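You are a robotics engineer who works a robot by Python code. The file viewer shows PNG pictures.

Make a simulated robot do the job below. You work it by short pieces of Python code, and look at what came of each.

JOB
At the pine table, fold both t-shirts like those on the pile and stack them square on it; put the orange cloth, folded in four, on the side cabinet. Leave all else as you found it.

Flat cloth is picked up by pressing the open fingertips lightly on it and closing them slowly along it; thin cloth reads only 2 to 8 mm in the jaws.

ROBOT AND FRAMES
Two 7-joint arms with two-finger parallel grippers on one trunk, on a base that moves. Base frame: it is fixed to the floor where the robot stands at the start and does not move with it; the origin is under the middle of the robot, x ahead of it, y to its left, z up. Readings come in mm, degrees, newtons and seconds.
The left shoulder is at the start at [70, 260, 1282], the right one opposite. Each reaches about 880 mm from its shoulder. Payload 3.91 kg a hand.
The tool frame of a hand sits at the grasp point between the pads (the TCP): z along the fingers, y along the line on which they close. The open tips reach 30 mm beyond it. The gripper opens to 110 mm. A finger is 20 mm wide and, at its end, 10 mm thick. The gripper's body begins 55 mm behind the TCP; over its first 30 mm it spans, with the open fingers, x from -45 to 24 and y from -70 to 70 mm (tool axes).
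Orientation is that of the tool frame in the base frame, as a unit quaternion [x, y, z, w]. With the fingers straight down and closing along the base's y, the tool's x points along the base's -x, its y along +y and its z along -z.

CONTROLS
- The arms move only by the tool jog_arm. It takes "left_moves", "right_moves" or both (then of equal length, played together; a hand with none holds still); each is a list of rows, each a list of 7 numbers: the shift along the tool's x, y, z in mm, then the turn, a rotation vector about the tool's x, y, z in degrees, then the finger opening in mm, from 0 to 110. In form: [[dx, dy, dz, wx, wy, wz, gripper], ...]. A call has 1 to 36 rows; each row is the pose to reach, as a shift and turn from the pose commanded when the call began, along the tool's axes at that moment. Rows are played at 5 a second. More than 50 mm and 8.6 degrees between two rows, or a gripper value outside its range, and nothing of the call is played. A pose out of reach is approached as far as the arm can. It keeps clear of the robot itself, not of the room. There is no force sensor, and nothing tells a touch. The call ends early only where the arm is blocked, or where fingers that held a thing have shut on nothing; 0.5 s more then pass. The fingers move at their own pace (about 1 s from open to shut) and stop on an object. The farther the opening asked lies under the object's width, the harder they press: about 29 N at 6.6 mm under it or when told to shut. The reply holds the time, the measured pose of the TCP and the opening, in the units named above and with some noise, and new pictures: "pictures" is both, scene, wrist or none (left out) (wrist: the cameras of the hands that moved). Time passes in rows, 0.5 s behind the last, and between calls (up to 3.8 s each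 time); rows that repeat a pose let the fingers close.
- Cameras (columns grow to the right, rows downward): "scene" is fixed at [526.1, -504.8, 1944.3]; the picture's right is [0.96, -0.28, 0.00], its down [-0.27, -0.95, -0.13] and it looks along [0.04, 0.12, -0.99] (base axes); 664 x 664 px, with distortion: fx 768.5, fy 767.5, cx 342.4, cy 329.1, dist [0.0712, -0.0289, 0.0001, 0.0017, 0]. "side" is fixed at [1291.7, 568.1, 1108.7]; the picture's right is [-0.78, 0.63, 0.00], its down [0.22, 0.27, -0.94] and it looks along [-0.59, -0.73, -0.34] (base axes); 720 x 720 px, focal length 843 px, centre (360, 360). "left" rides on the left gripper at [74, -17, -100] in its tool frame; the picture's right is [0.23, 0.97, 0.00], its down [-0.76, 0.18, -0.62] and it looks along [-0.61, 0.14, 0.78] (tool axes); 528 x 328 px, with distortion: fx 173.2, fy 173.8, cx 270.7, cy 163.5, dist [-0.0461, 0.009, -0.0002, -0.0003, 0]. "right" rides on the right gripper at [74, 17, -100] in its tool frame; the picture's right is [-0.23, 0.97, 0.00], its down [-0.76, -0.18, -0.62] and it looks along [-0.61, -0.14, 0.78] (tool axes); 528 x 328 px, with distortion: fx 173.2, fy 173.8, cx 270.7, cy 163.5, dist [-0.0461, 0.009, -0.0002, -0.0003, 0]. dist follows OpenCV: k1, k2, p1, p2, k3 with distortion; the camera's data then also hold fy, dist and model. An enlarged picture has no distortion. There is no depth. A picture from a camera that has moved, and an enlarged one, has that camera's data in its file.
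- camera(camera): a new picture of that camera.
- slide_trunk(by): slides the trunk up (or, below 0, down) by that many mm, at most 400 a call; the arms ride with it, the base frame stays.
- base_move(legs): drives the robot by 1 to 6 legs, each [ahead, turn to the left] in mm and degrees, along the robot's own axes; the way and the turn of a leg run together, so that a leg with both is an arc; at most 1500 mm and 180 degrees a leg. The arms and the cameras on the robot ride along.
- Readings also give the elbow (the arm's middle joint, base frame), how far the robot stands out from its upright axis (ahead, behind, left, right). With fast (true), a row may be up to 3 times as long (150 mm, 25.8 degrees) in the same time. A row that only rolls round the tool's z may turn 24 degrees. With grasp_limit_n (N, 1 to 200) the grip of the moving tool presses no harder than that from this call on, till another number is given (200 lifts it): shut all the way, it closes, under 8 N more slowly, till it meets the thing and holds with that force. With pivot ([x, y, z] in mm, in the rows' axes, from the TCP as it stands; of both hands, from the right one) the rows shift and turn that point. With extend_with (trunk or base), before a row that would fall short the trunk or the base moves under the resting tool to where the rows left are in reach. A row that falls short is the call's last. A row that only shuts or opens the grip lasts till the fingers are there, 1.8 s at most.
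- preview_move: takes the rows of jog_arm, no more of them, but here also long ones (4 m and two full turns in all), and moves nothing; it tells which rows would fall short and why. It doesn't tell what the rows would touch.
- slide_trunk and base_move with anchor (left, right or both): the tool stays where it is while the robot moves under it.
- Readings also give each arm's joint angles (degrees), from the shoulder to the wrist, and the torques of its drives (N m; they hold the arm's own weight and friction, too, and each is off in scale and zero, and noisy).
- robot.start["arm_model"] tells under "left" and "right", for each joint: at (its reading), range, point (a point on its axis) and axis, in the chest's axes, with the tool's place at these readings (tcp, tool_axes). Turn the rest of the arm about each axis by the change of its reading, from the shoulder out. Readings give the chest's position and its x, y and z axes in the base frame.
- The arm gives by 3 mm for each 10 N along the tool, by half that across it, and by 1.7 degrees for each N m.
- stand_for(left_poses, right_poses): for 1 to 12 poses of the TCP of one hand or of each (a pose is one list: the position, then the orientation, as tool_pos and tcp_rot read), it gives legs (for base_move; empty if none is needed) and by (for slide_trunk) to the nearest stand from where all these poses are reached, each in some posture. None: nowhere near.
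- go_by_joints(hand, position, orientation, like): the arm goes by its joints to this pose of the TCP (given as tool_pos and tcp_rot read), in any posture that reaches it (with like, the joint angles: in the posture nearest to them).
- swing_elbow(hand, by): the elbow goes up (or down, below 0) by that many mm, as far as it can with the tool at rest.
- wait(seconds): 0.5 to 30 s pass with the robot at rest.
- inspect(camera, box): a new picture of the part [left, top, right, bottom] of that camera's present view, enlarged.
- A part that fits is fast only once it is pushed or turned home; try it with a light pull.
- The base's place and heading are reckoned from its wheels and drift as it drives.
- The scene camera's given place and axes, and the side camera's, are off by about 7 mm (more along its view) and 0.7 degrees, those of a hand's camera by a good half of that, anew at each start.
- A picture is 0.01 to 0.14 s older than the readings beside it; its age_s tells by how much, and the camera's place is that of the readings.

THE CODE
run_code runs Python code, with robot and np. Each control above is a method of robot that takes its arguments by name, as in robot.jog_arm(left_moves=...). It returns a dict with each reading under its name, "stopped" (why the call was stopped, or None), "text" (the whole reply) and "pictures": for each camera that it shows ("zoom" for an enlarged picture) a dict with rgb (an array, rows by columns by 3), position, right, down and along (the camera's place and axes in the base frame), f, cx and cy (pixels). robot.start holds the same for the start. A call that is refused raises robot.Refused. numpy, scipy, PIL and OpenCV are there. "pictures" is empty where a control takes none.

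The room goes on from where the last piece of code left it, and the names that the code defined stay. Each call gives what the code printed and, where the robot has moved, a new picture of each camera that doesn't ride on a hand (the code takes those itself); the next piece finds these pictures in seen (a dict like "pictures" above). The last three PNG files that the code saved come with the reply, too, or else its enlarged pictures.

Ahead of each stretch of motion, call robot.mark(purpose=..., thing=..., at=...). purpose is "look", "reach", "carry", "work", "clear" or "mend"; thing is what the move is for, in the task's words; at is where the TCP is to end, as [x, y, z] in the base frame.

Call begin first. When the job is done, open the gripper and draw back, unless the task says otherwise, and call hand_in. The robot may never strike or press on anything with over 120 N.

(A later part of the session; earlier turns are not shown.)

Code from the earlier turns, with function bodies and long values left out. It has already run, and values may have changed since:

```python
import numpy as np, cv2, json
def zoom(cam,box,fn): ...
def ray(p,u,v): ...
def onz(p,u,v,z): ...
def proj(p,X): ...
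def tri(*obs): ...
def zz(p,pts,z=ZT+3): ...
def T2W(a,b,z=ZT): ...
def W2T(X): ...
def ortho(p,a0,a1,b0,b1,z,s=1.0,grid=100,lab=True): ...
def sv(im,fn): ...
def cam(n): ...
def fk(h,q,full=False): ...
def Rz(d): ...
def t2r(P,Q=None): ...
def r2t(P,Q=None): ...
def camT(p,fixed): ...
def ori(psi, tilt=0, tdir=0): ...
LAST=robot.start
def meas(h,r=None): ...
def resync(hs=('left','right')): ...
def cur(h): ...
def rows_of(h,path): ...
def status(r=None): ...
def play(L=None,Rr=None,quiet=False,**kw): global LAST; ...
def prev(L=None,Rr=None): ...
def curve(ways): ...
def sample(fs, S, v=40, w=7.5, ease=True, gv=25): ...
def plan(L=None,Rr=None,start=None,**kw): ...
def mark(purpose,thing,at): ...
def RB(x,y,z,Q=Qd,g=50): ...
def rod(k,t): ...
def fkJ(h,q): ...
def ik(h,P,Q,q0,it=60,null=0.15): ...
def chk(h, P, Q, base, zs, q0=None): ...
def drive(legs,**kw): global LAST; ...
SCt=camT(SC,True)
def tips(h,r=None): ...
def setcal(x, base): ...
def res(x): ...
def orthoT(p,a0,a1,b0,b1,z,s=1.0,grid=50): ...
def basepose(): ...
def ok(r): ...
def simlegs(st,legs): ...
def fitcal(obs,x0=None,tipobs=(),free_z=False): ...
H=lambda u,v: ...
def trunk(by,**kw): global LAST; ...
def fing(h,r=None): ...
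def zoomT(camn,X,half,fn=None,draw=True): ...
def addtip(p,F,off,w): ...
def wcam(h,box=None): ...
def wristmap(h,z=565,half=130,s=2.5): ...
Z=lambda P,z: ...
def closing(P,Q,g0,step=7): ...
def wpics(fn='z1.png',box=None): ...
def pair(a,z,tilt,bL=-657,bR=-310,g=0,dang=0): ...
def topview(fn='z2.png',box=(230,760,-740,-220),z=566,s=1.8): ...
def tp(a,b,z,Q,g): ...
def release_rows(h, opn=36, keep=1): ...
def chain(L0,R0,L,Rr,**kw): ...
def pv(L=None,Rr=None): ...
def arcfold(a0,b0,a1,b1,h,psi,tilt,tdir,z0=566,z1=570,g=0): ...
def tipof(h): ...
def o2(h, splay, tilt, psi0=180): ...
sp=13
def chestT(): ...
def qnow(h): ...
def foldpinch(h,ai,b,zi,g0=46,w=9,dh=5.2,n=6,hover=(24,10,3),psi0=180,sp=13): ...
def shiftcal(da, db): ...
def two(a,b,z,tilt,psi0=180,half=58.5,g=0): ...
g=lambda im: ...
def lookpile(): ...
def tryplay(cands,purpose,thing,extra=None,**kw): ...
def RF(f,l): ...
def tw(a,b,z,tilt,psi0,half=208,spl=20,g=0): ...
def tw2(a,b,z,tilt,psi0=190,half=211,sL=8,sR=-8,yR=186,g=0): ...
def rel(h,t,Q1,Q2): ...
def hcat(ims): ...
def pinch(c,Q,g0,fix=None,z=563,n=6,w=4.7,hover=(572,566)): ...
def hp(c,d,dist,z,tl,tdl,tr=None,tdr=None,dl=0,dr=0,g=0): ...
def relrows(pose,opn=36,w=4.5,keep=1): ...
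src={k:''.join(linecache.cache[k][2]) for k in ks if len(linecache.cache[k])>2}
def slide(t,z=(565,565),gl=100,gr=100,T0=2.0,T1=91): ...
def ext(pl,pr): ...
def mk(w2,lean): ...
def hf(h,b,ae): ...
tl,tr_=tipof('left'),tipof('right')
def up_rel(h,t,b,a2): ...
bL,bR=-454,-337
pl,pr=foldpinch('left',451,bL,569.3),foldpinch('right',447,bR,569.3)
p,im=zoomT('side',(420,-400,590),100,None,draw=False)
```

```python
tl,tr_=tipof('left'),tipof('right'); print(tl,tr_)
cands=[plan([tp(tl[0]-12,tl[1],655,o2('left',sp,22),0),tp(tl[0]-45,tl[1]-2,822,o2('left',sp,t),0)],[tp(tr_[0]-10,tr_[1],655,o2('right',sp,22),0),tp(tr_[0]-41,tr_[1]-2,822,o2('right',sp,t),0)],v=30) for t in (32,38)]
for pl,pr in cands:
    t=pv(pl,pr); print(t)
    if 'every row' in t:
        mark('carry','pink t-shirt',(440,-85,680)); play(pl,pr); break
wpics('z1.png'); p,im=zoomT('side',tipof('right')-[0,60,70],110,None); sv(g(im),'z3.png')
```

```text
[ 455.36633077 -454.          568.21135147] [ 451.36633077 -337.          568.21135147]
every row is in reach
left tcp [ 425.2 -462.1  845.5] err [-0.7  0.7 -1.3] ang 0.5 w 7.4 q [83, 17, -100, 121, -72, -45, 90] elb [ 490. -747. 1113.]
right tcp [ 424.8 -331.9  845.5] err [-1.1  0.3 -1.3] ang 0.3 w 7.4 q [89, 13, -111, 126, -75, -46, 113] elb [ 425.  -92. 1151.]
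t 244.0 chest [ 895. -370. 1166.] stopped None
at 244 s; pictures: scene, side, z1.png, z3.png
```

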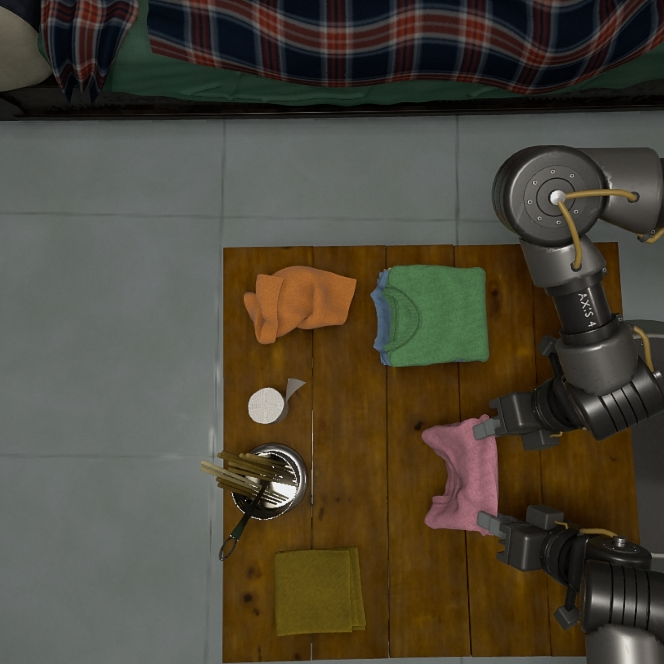

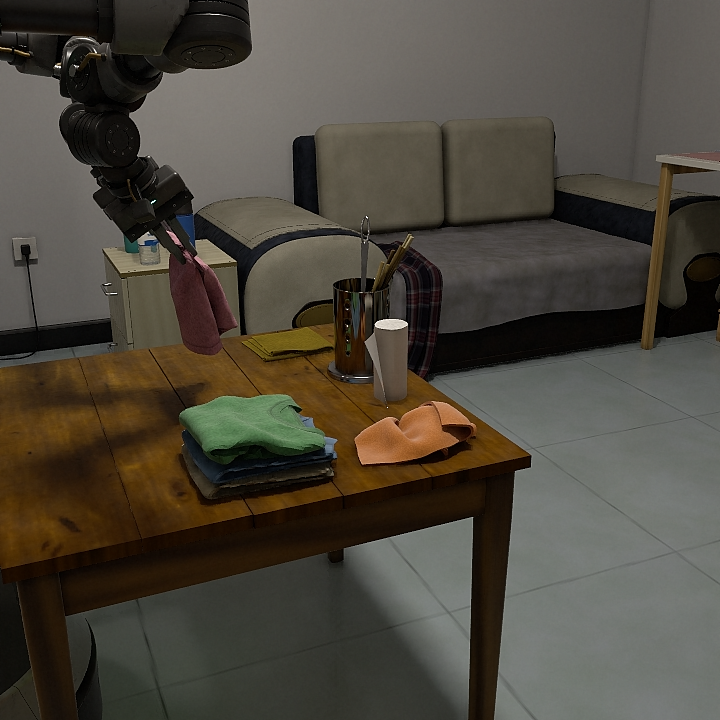

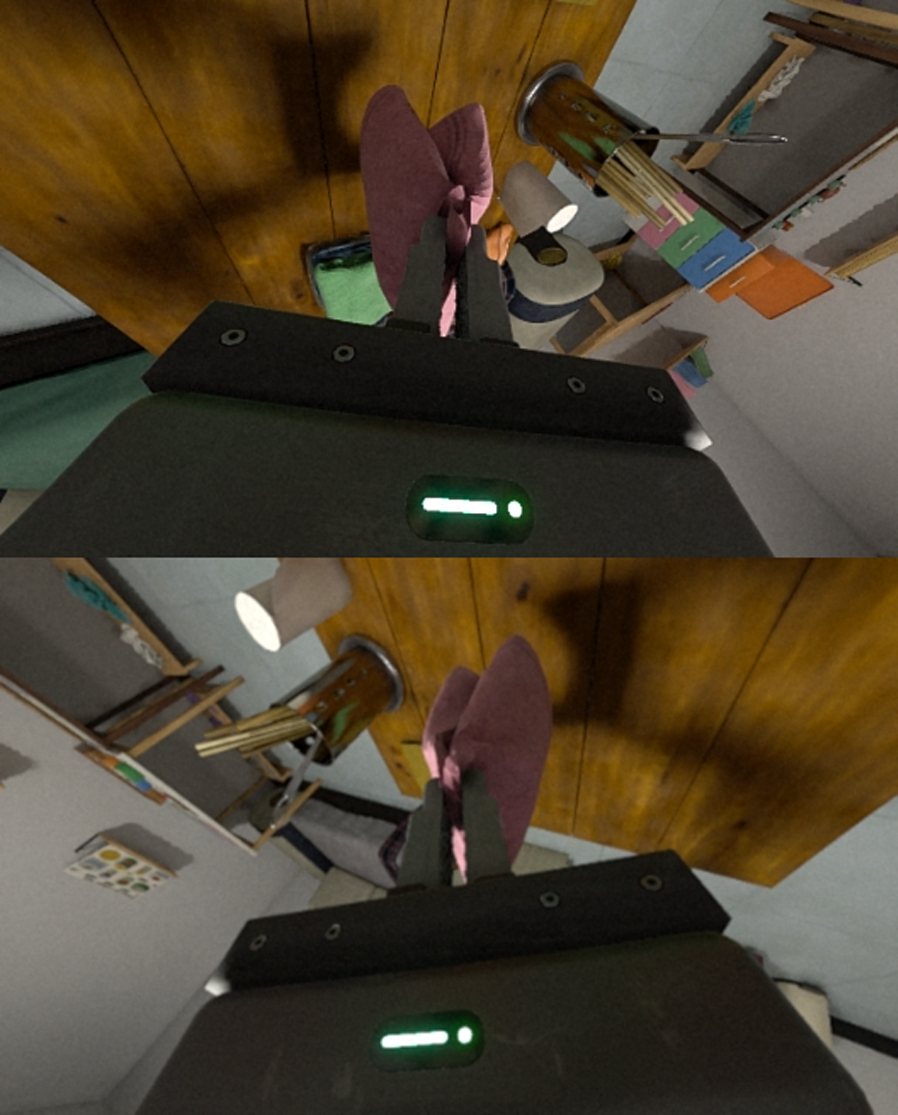

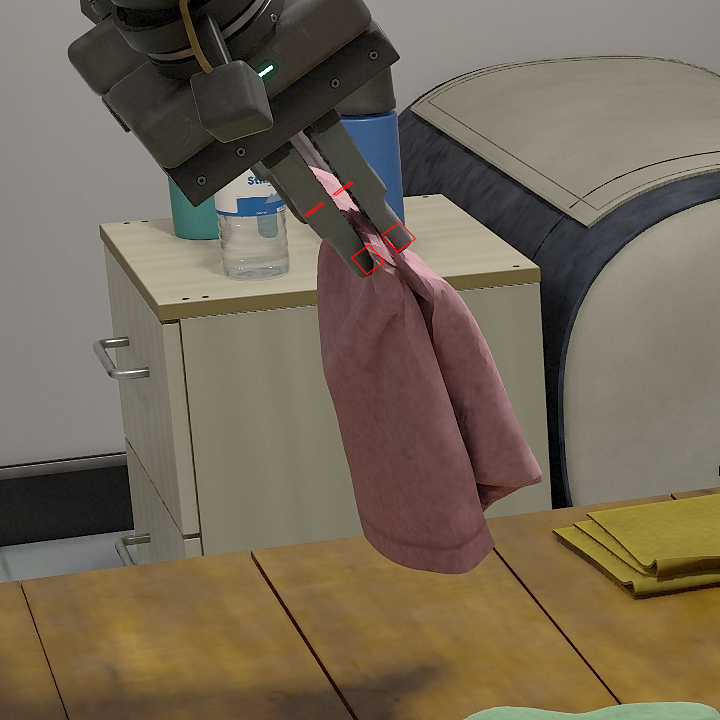

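```python
mark('carry','pink t-shirt',(440,-85,680)); drive([[0,-26]]); status()
ps,im=zoomT('scene',(tipof('right')+tipof('left'))/2-[20,0,0],75); pd,im2=zoomT('side',tipof('right')-[0,60,90],110)
sv(cv2.resize(g(im),None,fx=1.5,fy=1.5,interpolation=cv2.INTER_CUBIC),'z1.png'); sv(cv2.resize(g(im2),None,fx=1.5,fy=1.5,interpolation=cv2.INTER_CUBIC),'z2.png')
ims=[orthoT(p,230,620,-300,30,563,1.3,50) for p in (wcam('left'),wcam('right'),SCt)]
sv(np.hstack(ims),'z3.png')
```

```text
base [ 894. -374.   -5.] 159.57457529540523 stands [520.0, 280.0, 410.0, 390.0] None
left tcp [ 431.5 -251.4  845.3] err [0. 0. 0.] ang 0.0 w 7.4 q [82, 17, -100, 121, -72, -46, 90] elb [ 368. -538. 1111.]
right tcp [ 487.5 -134.1  845.1] err [0. 0. 0.] ang 0.0 w 7.4 q [89, 13, -111, 126, -76, -47, 114] elb [ 588.   79. 1151.]
t 246.5 chest [ 896. -370. 1166.] stopped None
at 248 s; pictures: scene, side, z1.png, z2.png, z3.png
```

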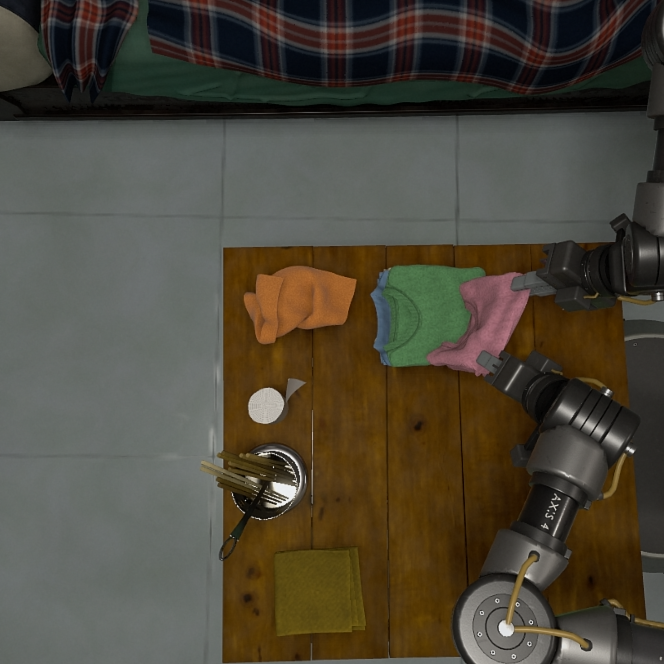

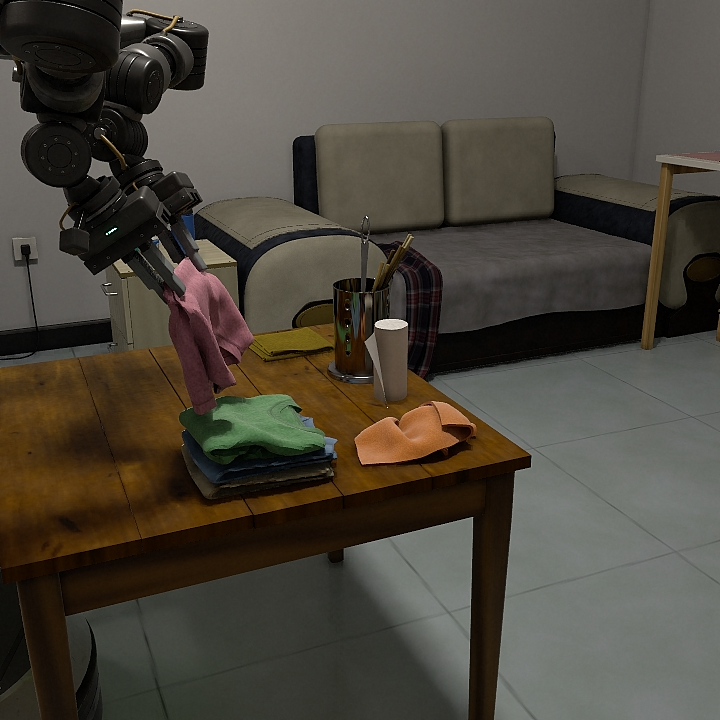

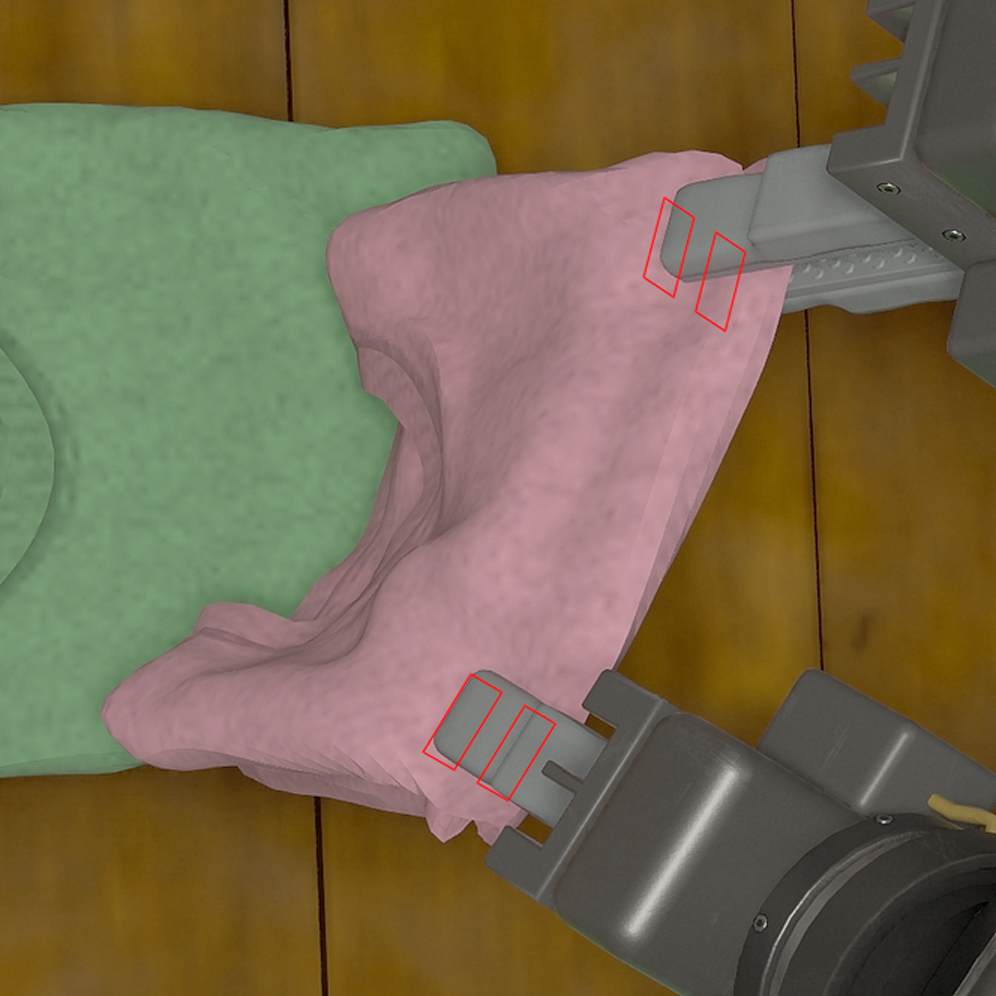

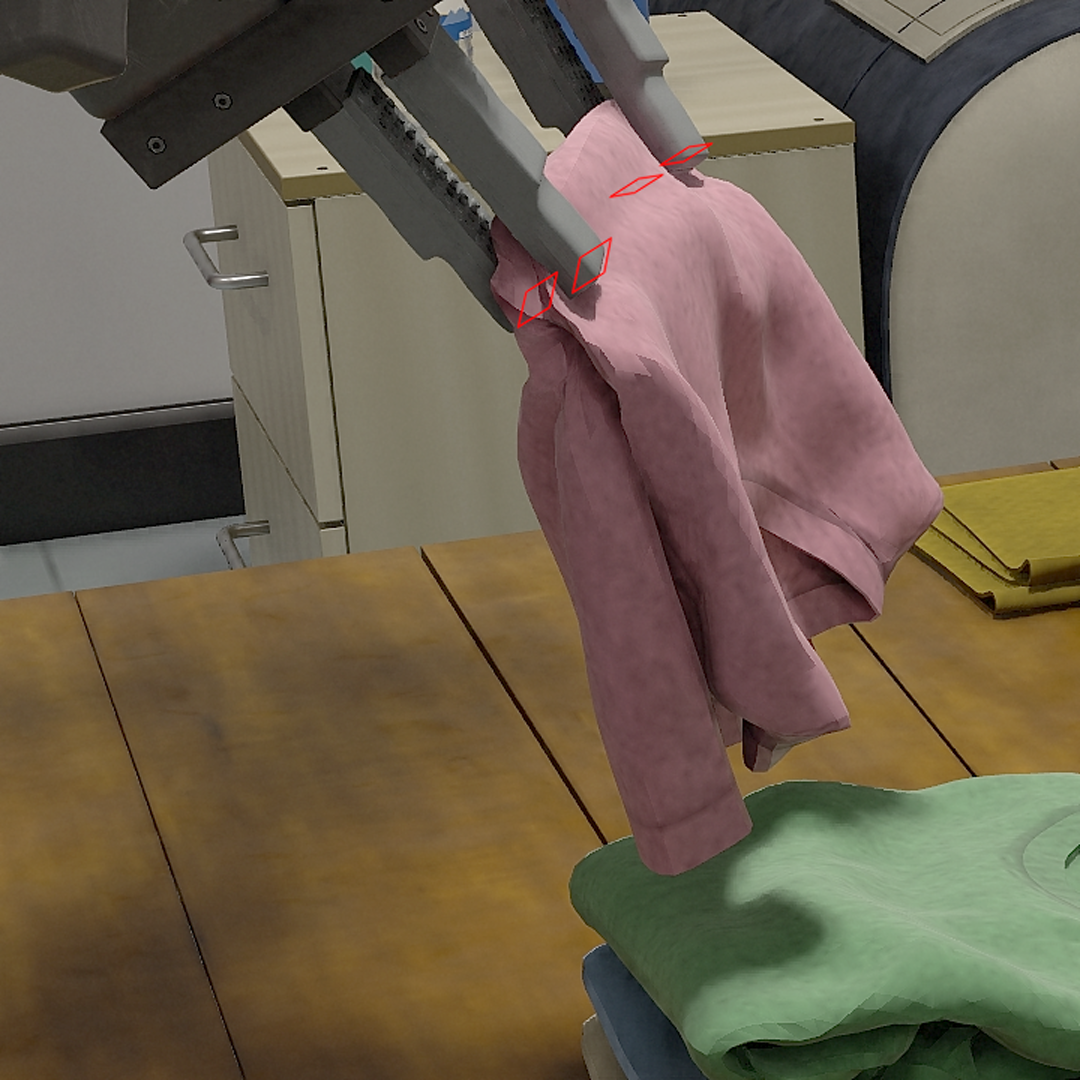

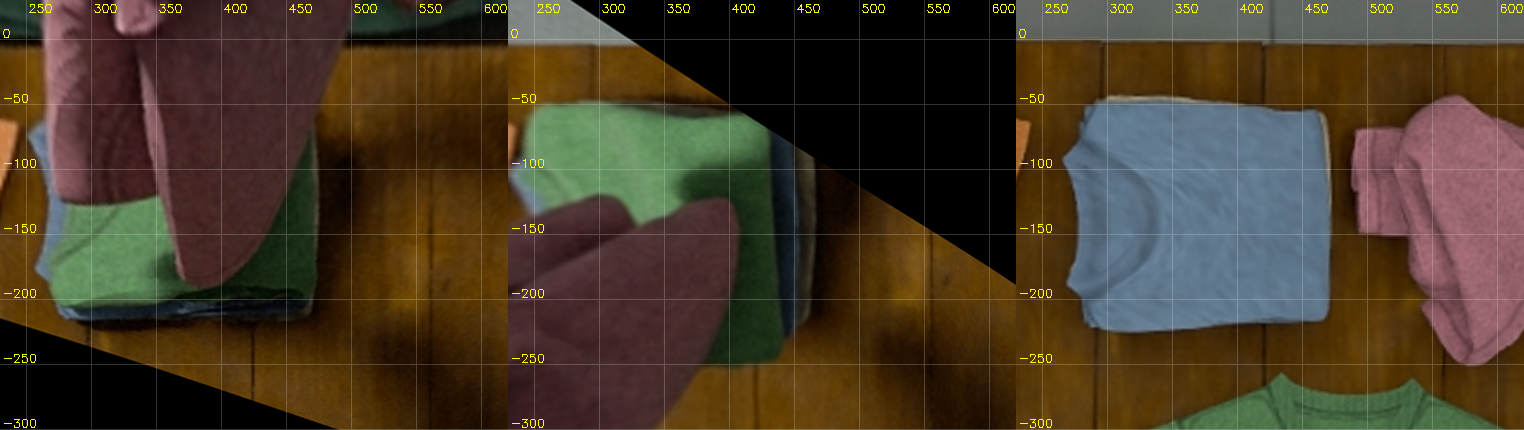

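```python
shiftcal(2,2)
ws=[two(362,-160,826,36,171),two(303,-139,815,39)]
pl,pr=plan([w[0] for w in ws],[w[1] for w in ws],v=26)
ws2=[two(313,-139,782,39),two(346,-139,750,39),two(382,-139,709,37),two(413,-139,669,33),two(430,-139,647,30)]
r=tryplay([(pl,pr)],'carry','pink t-shirt',extra=lambda a,b:chain(a,b,[w[0] for w in ws2],[w[1] for w in ws2],v=22))
pd,im2=zoomT('side',tipof('right')-[0,60,110],110); sv(cv2.resize(g(im2),None,fx=1.5,fy=1.5,interpolation=cv2.INTER_CUBIC),'z3.png')
ps,_=topview(box=(200,560,-320,20),z=665,s=2.5); pwl,pwr=wcam('left'),wcam('right'); wpics()
```

```text
0 9 every row is in reach
left tcp [ 320.5 -204.8  837.8] err [-0.9 -0.5  0.1] ang 0.3 w 7.4 q [87, 6, -109, 94, -70, -45, 103] elb [ 384. -465. 1136.]
right tcp [320.7 -74.5 837.5] err [-0.7 -0.7 -0.2] ang 0.5 w 7.4 q [84, 25, -107, 91, -32, -21, 32] elb [ 638.  147. 1120.]
t 250.4 chest [ 898. -368. 1167.] stopped None
at 252 s; pictures: scene, side, z3.png, z2.png, z1.png
```

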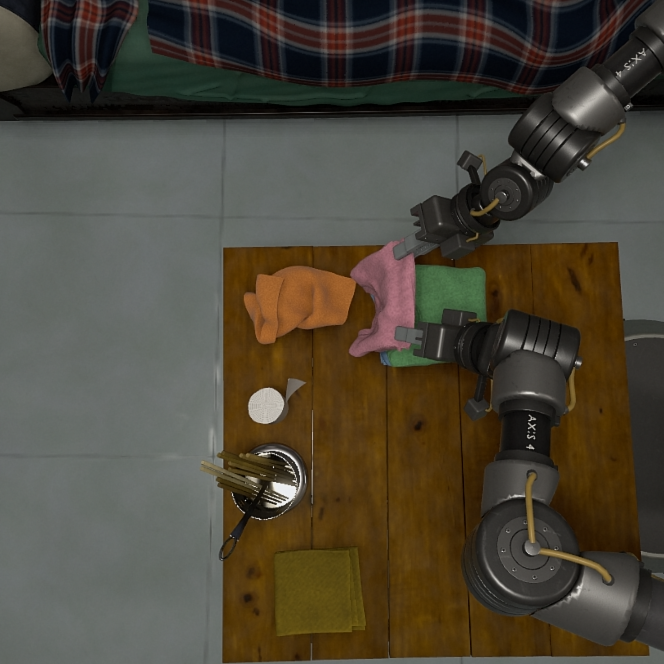

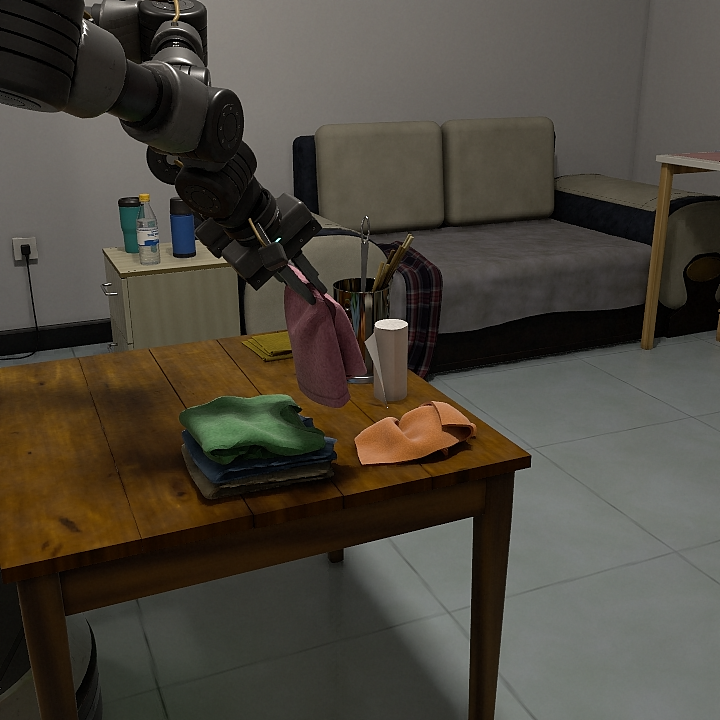

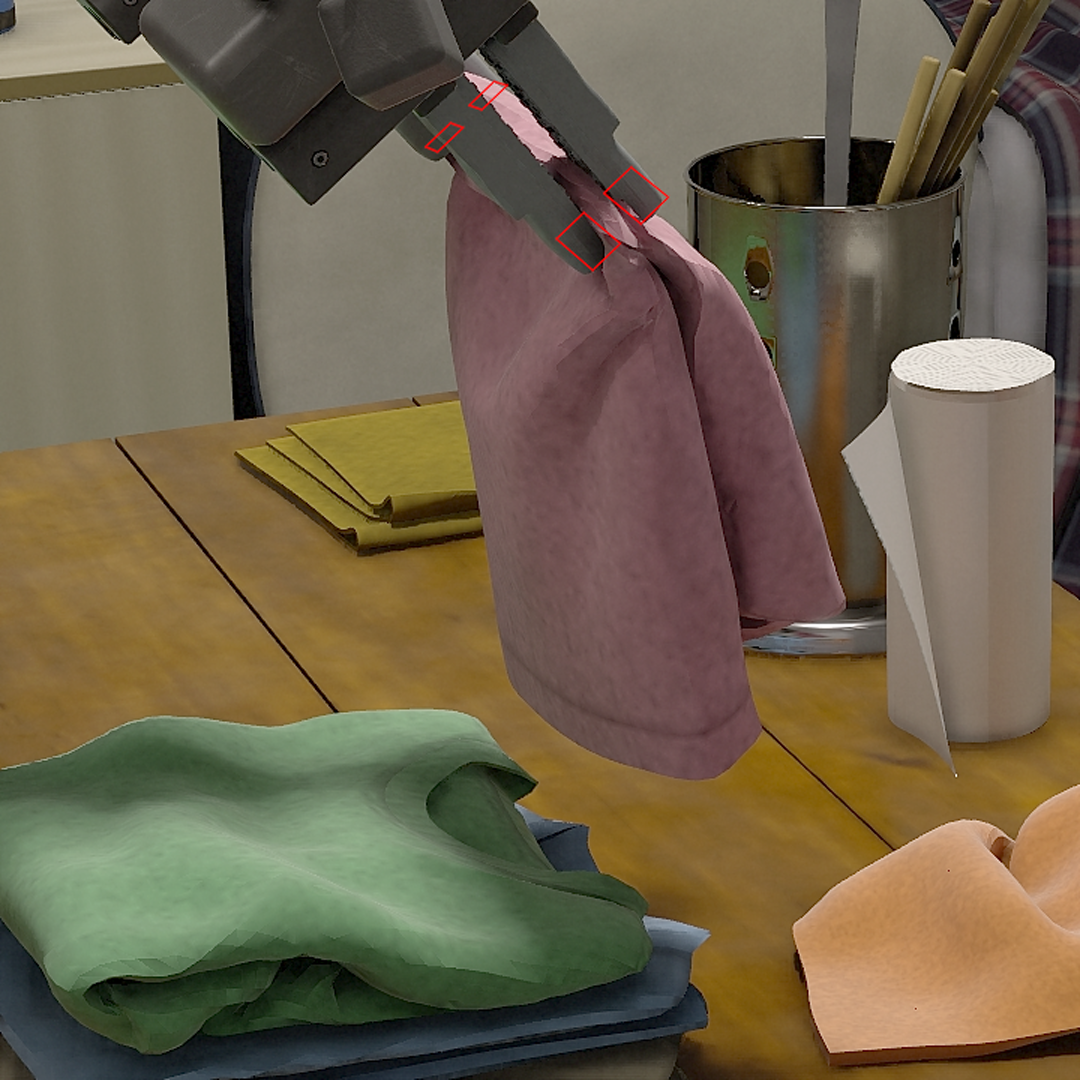

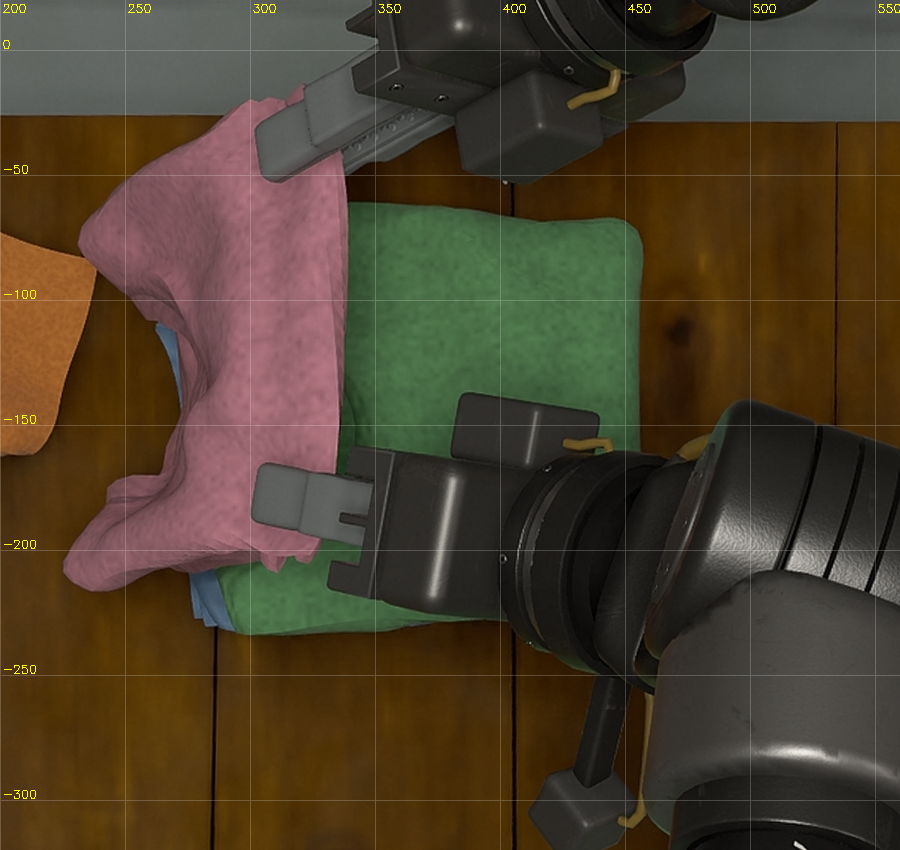

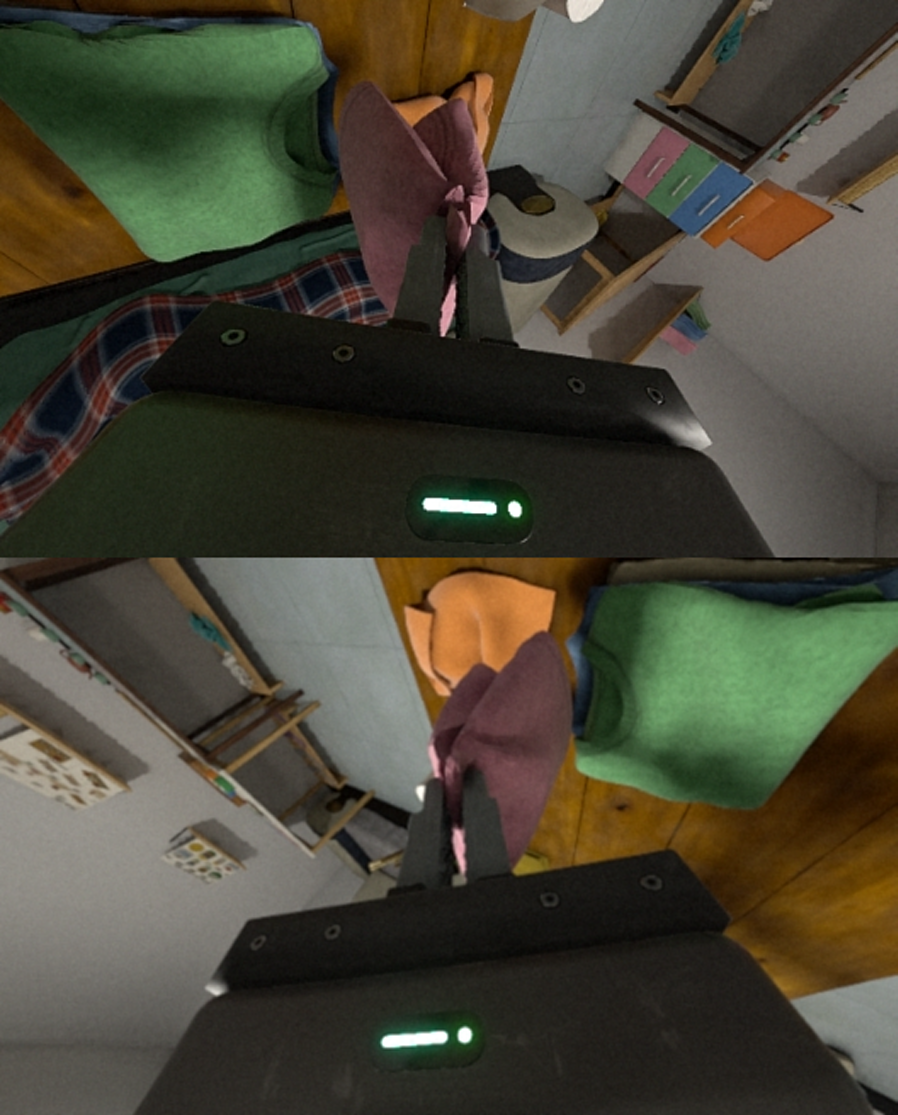

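```python
print('hem N',tri((pd,735/1.5,762/1.5),(pwr,545/1.7,74/1.7)))
for uv in ((520,690),(600,750),(690,778)):
    o,d=ray(pd,uv[0]/1.5,uv[1]/1.5); print(uv,[(o+d*(b-o[1])/d[1]).round() for b in (-70,-100,-140,-190)])
for nm,u,v in (('hem mid R cam',571,160),):
    o,d=ray(pwr,u/1.7,v/1.7); print(nm,[(o+d*(z-o[2])/d[2]).round() for z in (655,665,675)])
o,d=ray(pwl,340/1.7,130/1.7); print('L',[(o+d*(z-o[2])/d[2]).round() for z in (655,665,675)])
o,d=ray(pwl,368/1.7,82/1.7); print('L corner',[(o+d*(z-o[2])/d[2]).round() for z in (655,665,675)])
print('green S collar tip',tri((pd,536/1.5,783/1.5),(pwr,574/1.7,183/1.7)),tri((pd,536/1.5,783/1.5),(pwl,330/1.7,62/1.7)))
print('green N shoulder',tri((pd,648/1.5,958/1.5),(pwr,598/1.7,31/1.7)))
print('green neck front',tri((pd,428/1.5,805/1.5),(pwr,622/1.7,142/1.7)),tri((pd,428/1.5,805/1.5),(pwl,287/1.7,125/1.7)))
print('green NE',tri((pwl,152/1.7,258/1.7),(ps,*proj(ps,[453,-70,665.])[0])))
```

```text
hem N (array([274.8, -67. , 660.6]), [0.5, 0.5])
(520, 690) [array([335., -70., 691.]), array([ 324., -100.,  678.]), array([ 311., -140.,  661.]), array([ 293., -190.,  639.])]
(600, 750) [array([313., -70., 670.]), array([ 301., -100.,  656.]), array([ 286., -140.,  638.]), array([ 268., -190.,  615.])]
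(690, 778) [array([286., -70., 657.]), array([ 274., -100.,  643.]), array([ 258., -140.,  624.]), array([ 239., -190.,  601.])]
hem mid R cam [array([ 297., -137.,  655.]), array([ 301., -131.,  665.]), array([ 305., -124.,  675.])]
L [array([ 298., -171.,  655.]), array([ 302., -176.,  665.]), array([ 305., -182.,  675.])]
L corner [array([ 274., -206.,  655.]), array([ 278., -210.,  665.]), array([ 283., -214.,  675.])]
green S collar tip (array([ 284.1, -200.2,  603.3]), [1.0, 1.0]) (array([ 284.2, -201.2,  603. ]), [0.6, 0.6])
green N shoulder (array([300.1, -56.2, 612.6]), [4.6, 4.6])
green neck front (array([ 337.3, -128. ,  634.9]), [5.6, 5.6]) (array([ 331.4, -161.1,  620.4]), [1.0, 1.0])
green NE (array([462.4, -62.3, 626.6]), [2.1, 2.1])
at 252 s; pictures: none, as the robot has not moved
```

```python
ws2=[two(307,-139,774,39),two(346,-139,744,39),two(385,-139,708,37),two(415,-139,669,33),two(431,-139,647,30)]
pl,pr=plan([w[0] for w in ws2],[w[1] for w in ws2],v=21)
r=tryplay([(pl,pr)],'carry','pink t-shirt')
def lookpile(z=645):
    pa=wcam('left',[230,60,410,172]); pb=wcam('right',[125,55,305,167])
    sv(cv2.resize(np.vstack([g(pa['rgb'])[::-1,::-1],g(pb['rgb'])[::-1,::-1]]),None,fx=1.7,fy=1.7,interpolation=cv2.INTER_CUBIC),'z1.png')
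    p,im=zoomT('side',(370,-140,630),100,draw=False); sv(g(im),'z3.png'); topview(box=(200,560,-320,20),z=z,s=2.5)
lookpile()
```

```text
0 12 every row is in reach
left tcp [ 445.7 -204.8  672.5] err [ 0.1 -0.6  0.2] ang 0.3 w 7.4 q [68, -1, -117, 89, -59, -54, 105] elb [ 431. -433. 1014.]
right tcp [445.4 -74.4 672.3] err [-0.2 -0.7  0. ] ang 0.1 w 7.4 q [68, 29, -115, 94, -20, -27, 24] elb [ 683.  158. 1025.]
t 255.5 chest [ 898. -368. 1166.] stopped None
at 255 s; pictures: scene, side, z1.png, z3.png, z2.png
```

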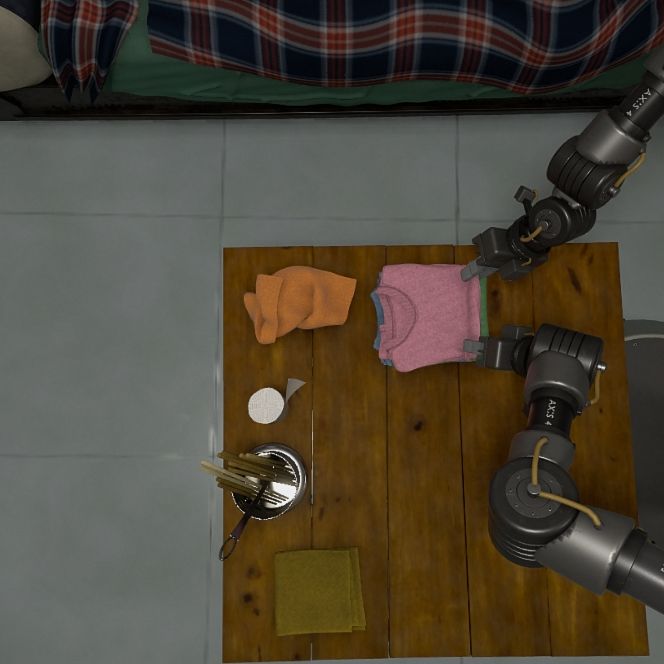

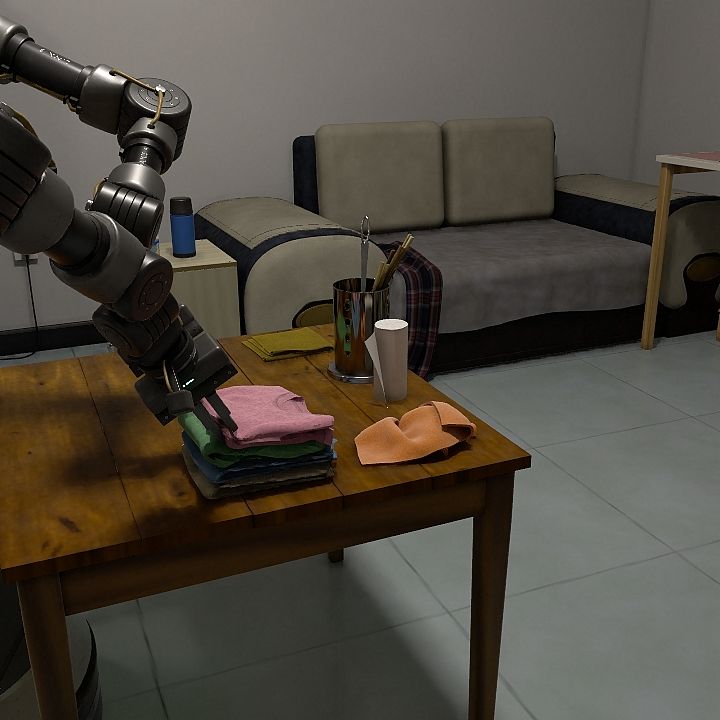

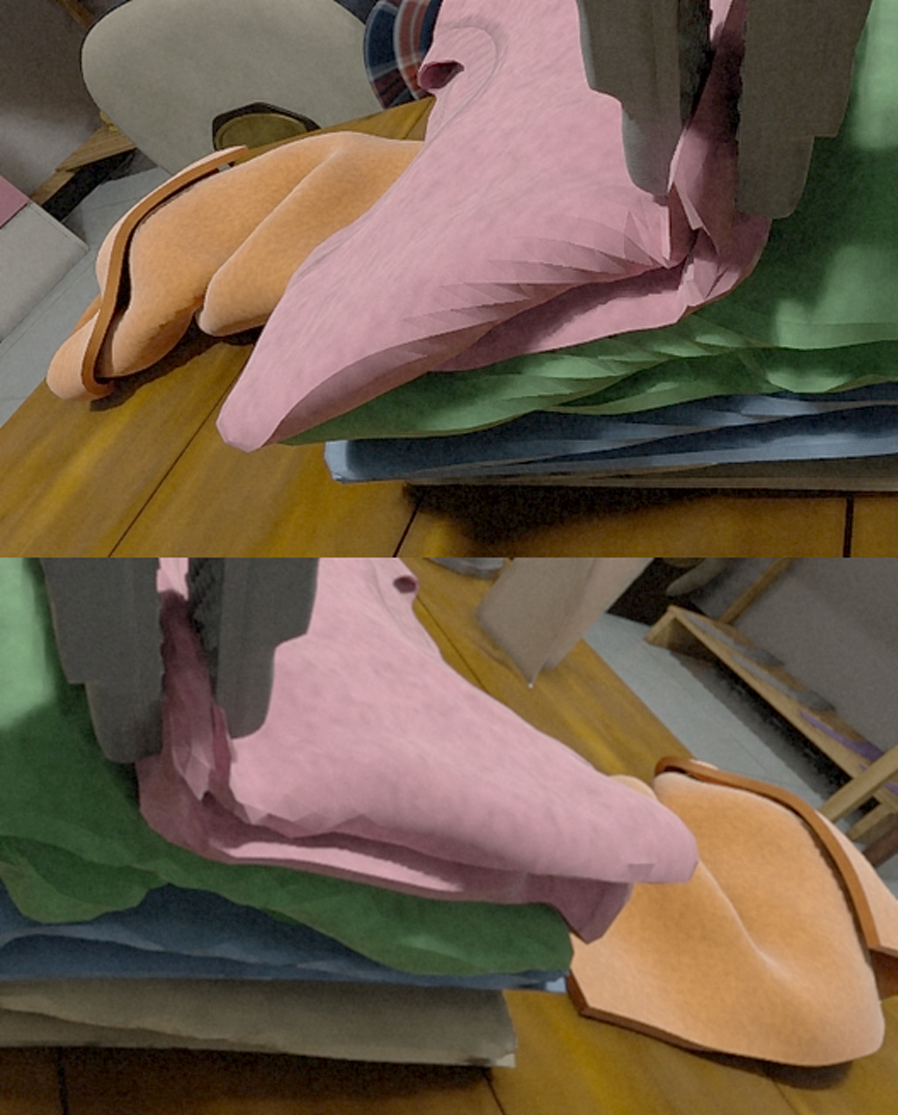

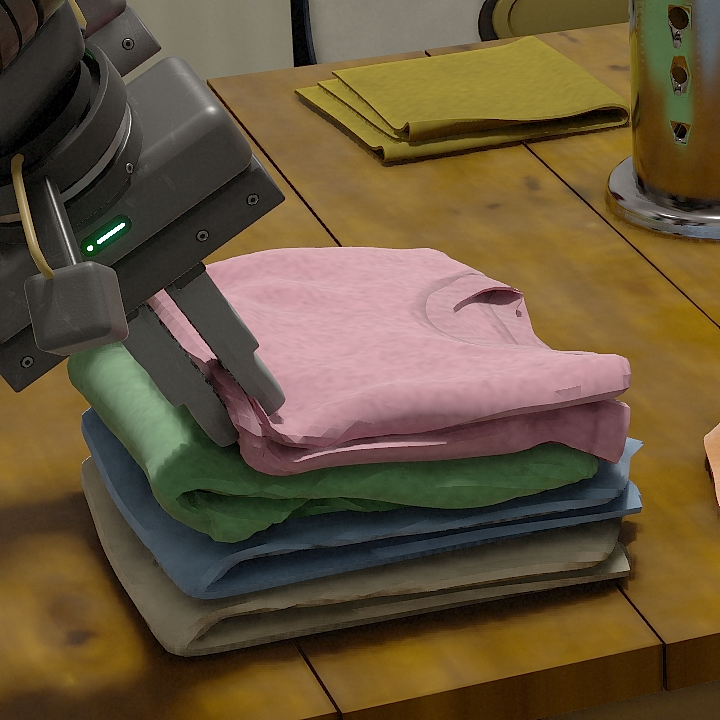

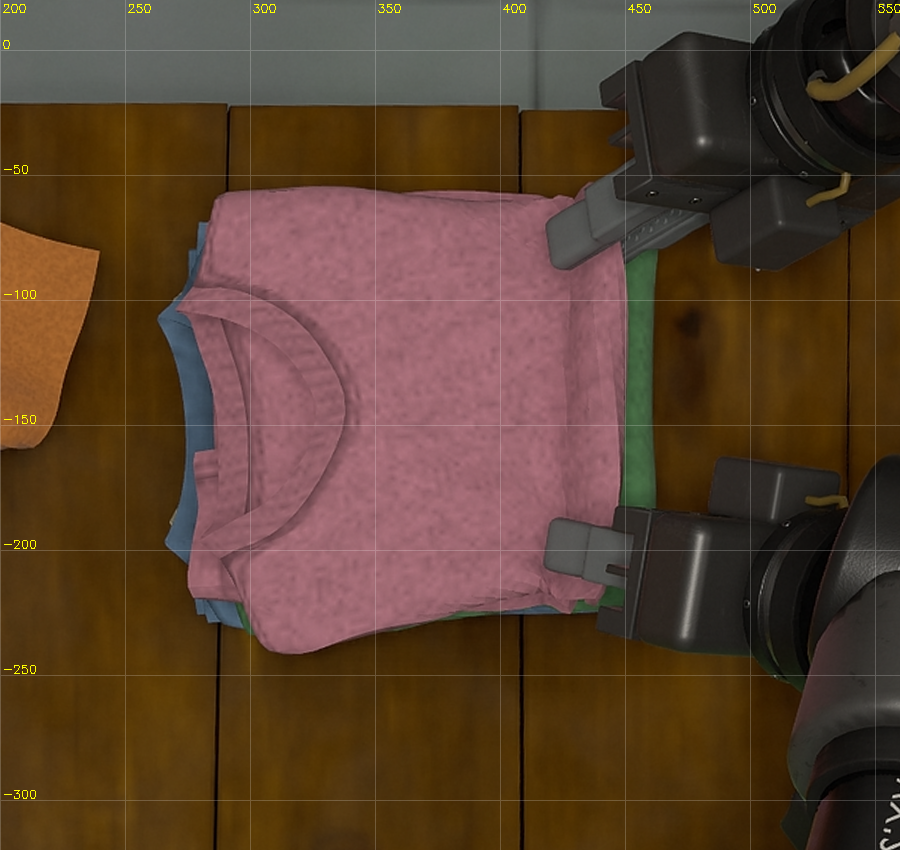

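```python
po_s,im=zoomT('scene',(135,-110,580),66,draw=False); sv(cv2.resize(g(im),None,fx=1.6,fy=1.6,interpolation=cv2.INTER_CUBIC),'z1.png')
po_d,im=zoomT('side',(135,-110,590),70,draw=False); sv(cv2.resize(g(im),None,fx=1.5,fy=1.5,interpolation=cv2.INTER_CUBIC),'z2.png')
po_l=wcam('left',[345,85,425,165]); po_r=wcam('right',[110,55,200,145])
sv(hcat([cv2.resize(g(p['rgb'])[::-1,::-1],None,fx=2.2,fy=2.2,interpolation=cv2.INTER_CUBIC) for p in (po_l,po_r)]),'z3.png'); print(po_l['rgb'].shape)
```

```text
(328, 528, 3)
at 255 s; pictures: z1.png, z2.png
```

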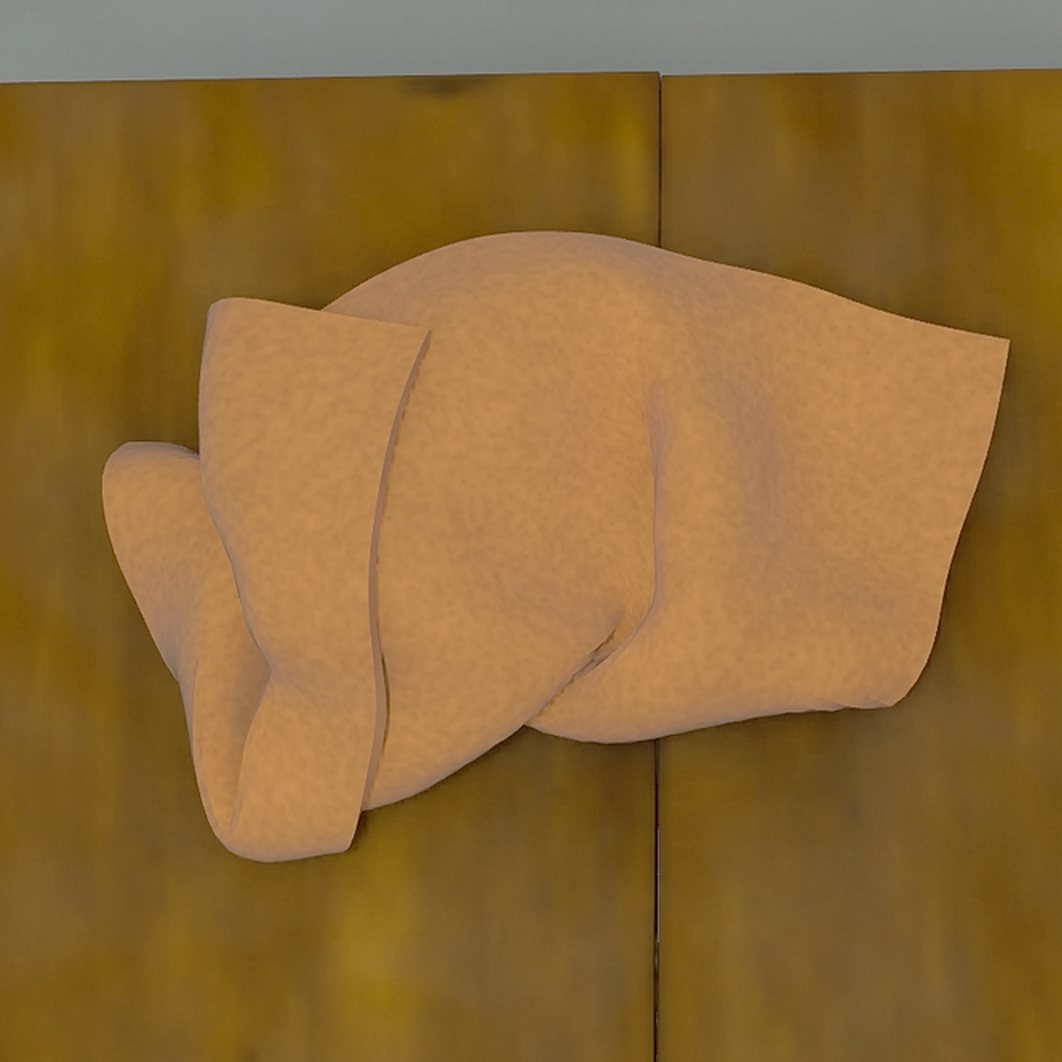

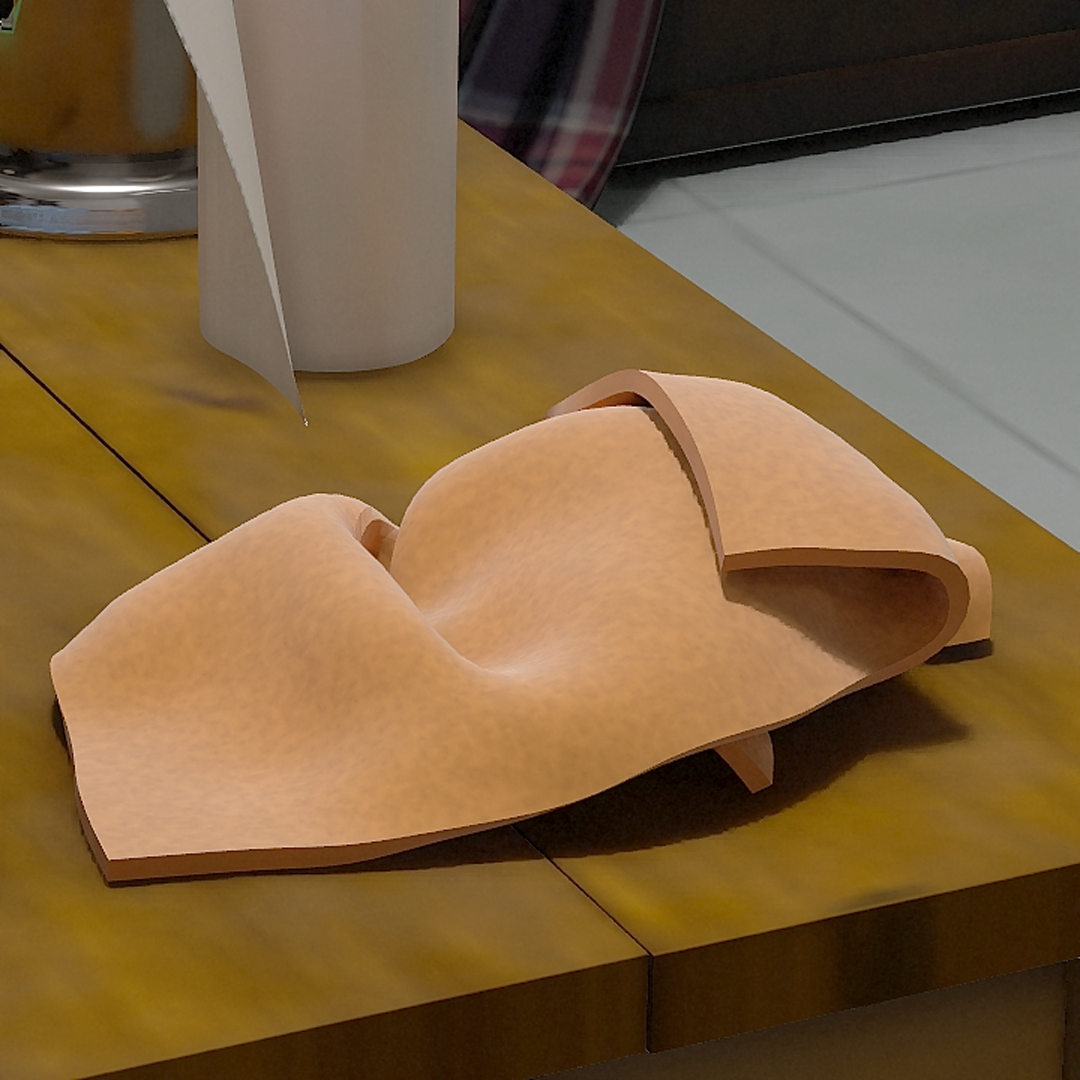

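```python
A=tri((po_s,1009/1.6,340/1.6),(po_d,112/1.5,860/1.5)); B=tri((po_s,428/1.6,331/1.6),(po_d,724/1.5,556/1.5)); print('A',A,'B',B)
for uv in ((940,322),(880,308),(995,420),(975,500)): print(uv,onz(po_s,uv[0]/1.6,uv[1]/1.6,568).round(1))
print('thick',[ (lambda o,d:(o+d*(A[0][1]-o[1])/d[1]).round(1))(*ray(po_d,u/1.5,v/1.5)) for u,v in ((112,860),(108,882))])
print(basepose(),LAST['chest position'])
P,Q,_=tp(224,-70,563,ori(165),0)
for hd in (160,175,185,195,205):
    print(hd,[(zs,)+tuple(np.round(chk('right',P,Q,(896,-372,hd),zs)[1:3],0)) for zs in (1166,1080,1000,920,850)])
```

```text
A (array([243.4, -65.8, 566. ]), [2.0, 2.0]) B (array([115.3, -69.3, 601.7]), [3.1, 3.1])
(940, 322) [226. -61. 568.]
(880, 308) [212.5 -57.6 568. ]
(995, 420) [238.  -83.8 568. ]
(975, 500) [ 233.2 -102.   568. ]
thick [array([245.5, -65.8, 566.3]), array([246.3, -65.8, 562. ])]
(np.float64(896.4433673039244), np.float64(-371.71678837772316), np.float64(159.57457529540523)) [1228.2, -684.9, 1170.9]
160 [(1166, np.float64(85.0), np.float64(9.0)), (1080, np.float64(55.0), np.float64(7.0)), (1000, np.float64(30.0), np.float64(7.0)), (920, np.float64(14.0), np.float64(7.0)), (850, np.float64(6.0), np.float64(6.0))]
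175 [(1166, np.float64(36.0), np.float64(9.0)), (1080, np.float64(2.0), np.float64(10.0)), (1000, np.float64(0.0), np.float64(20.0)), (920, np.float64(0.0), np.float64(12.0)), (850, np.float64(7.0), np.float64(0.0))]
185 [(1166, np.float64(5.0), np.float64(9.0)), (1080, np.float64(0.0), np.float64(27.0)), (1000, np.float64(0.0), np.float64(11.0)), (920, np.float64(5.0), np.float64(0.0)), (850, np.float64(48.0), np.float64(0.0))]
195 [(1166, np.float64(0.0), np.float64(32.0)), (1080, np.float64(0.0), np.float64(20.0)), (1000, np.float64(0.0), np.float64(5.0)), (920, np.float64(33.0), np.float64(0.0)), (850, np.float64(80.0), np.float64(0.0))]
205 [(1166, np.float64(0.0), np.float64(33.0)), (1080, np.float64(0.0), np.float64(14.0)), (1000, np.float64(0.0), np.float64(1.0)), (920, np.float64(54.0), np.float64(0.0)), (850, np.float64(105.0), np.float64(0.0))]
at 255 s; pictures: none, as the robot has not moved
```

```python
l0,r0=release_rows('left',38),release_rows('right',38)
PL,QLc,_=l0[-1]; PR,QRc,_=r0[-1]
cands=[chain(l0,r0,[(PL+[20,-2,17],QLc,40),(PL+[42,-22,62],o2('left',sp,22),42),tp(490,-300,735,o2('left',8,12,170),44)],
                  [(PR+[20,2,17],QRc,40),(PR+[42,12,62],o2('right',sp,22),42),tp(480,-15,750,ori(ps_,8,180),40)],v=lambda s:16 if s<1 else 38) for ps_ in (235,250,270)]
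r=tryplay(cands,'clear','pink t-shirt')
wpics('z1.png'); p,im=zoomT('side',(370,-140,630),100,draw=False); sv(g(im),'z3.png'); topview(box=(200,560,-320,20),z=645,s=2.5);
```

```text
0 13 every row is in reach
left tcp [ 495.3 -305.3  764. ] err [-0.1 -0.1 -0. ] ang 0.3 w 42.5 q [83, 11, -116, 120, -67, -33, 116] elb [ 378. -501. 1108.]
right tcp [484.2 -15.1 779.7] err [ 0.  -0.1  0. ] ang 0.2 w 41.3 q [86, 27, -110, 102, -64, -14, 88] elb [ 648.  159. 1131.]
t 258.6 chest [ 898. -368. 1167.] stopped None
at 259 s; pictures: scene, side, z1.png, z3.png, z2.png
```

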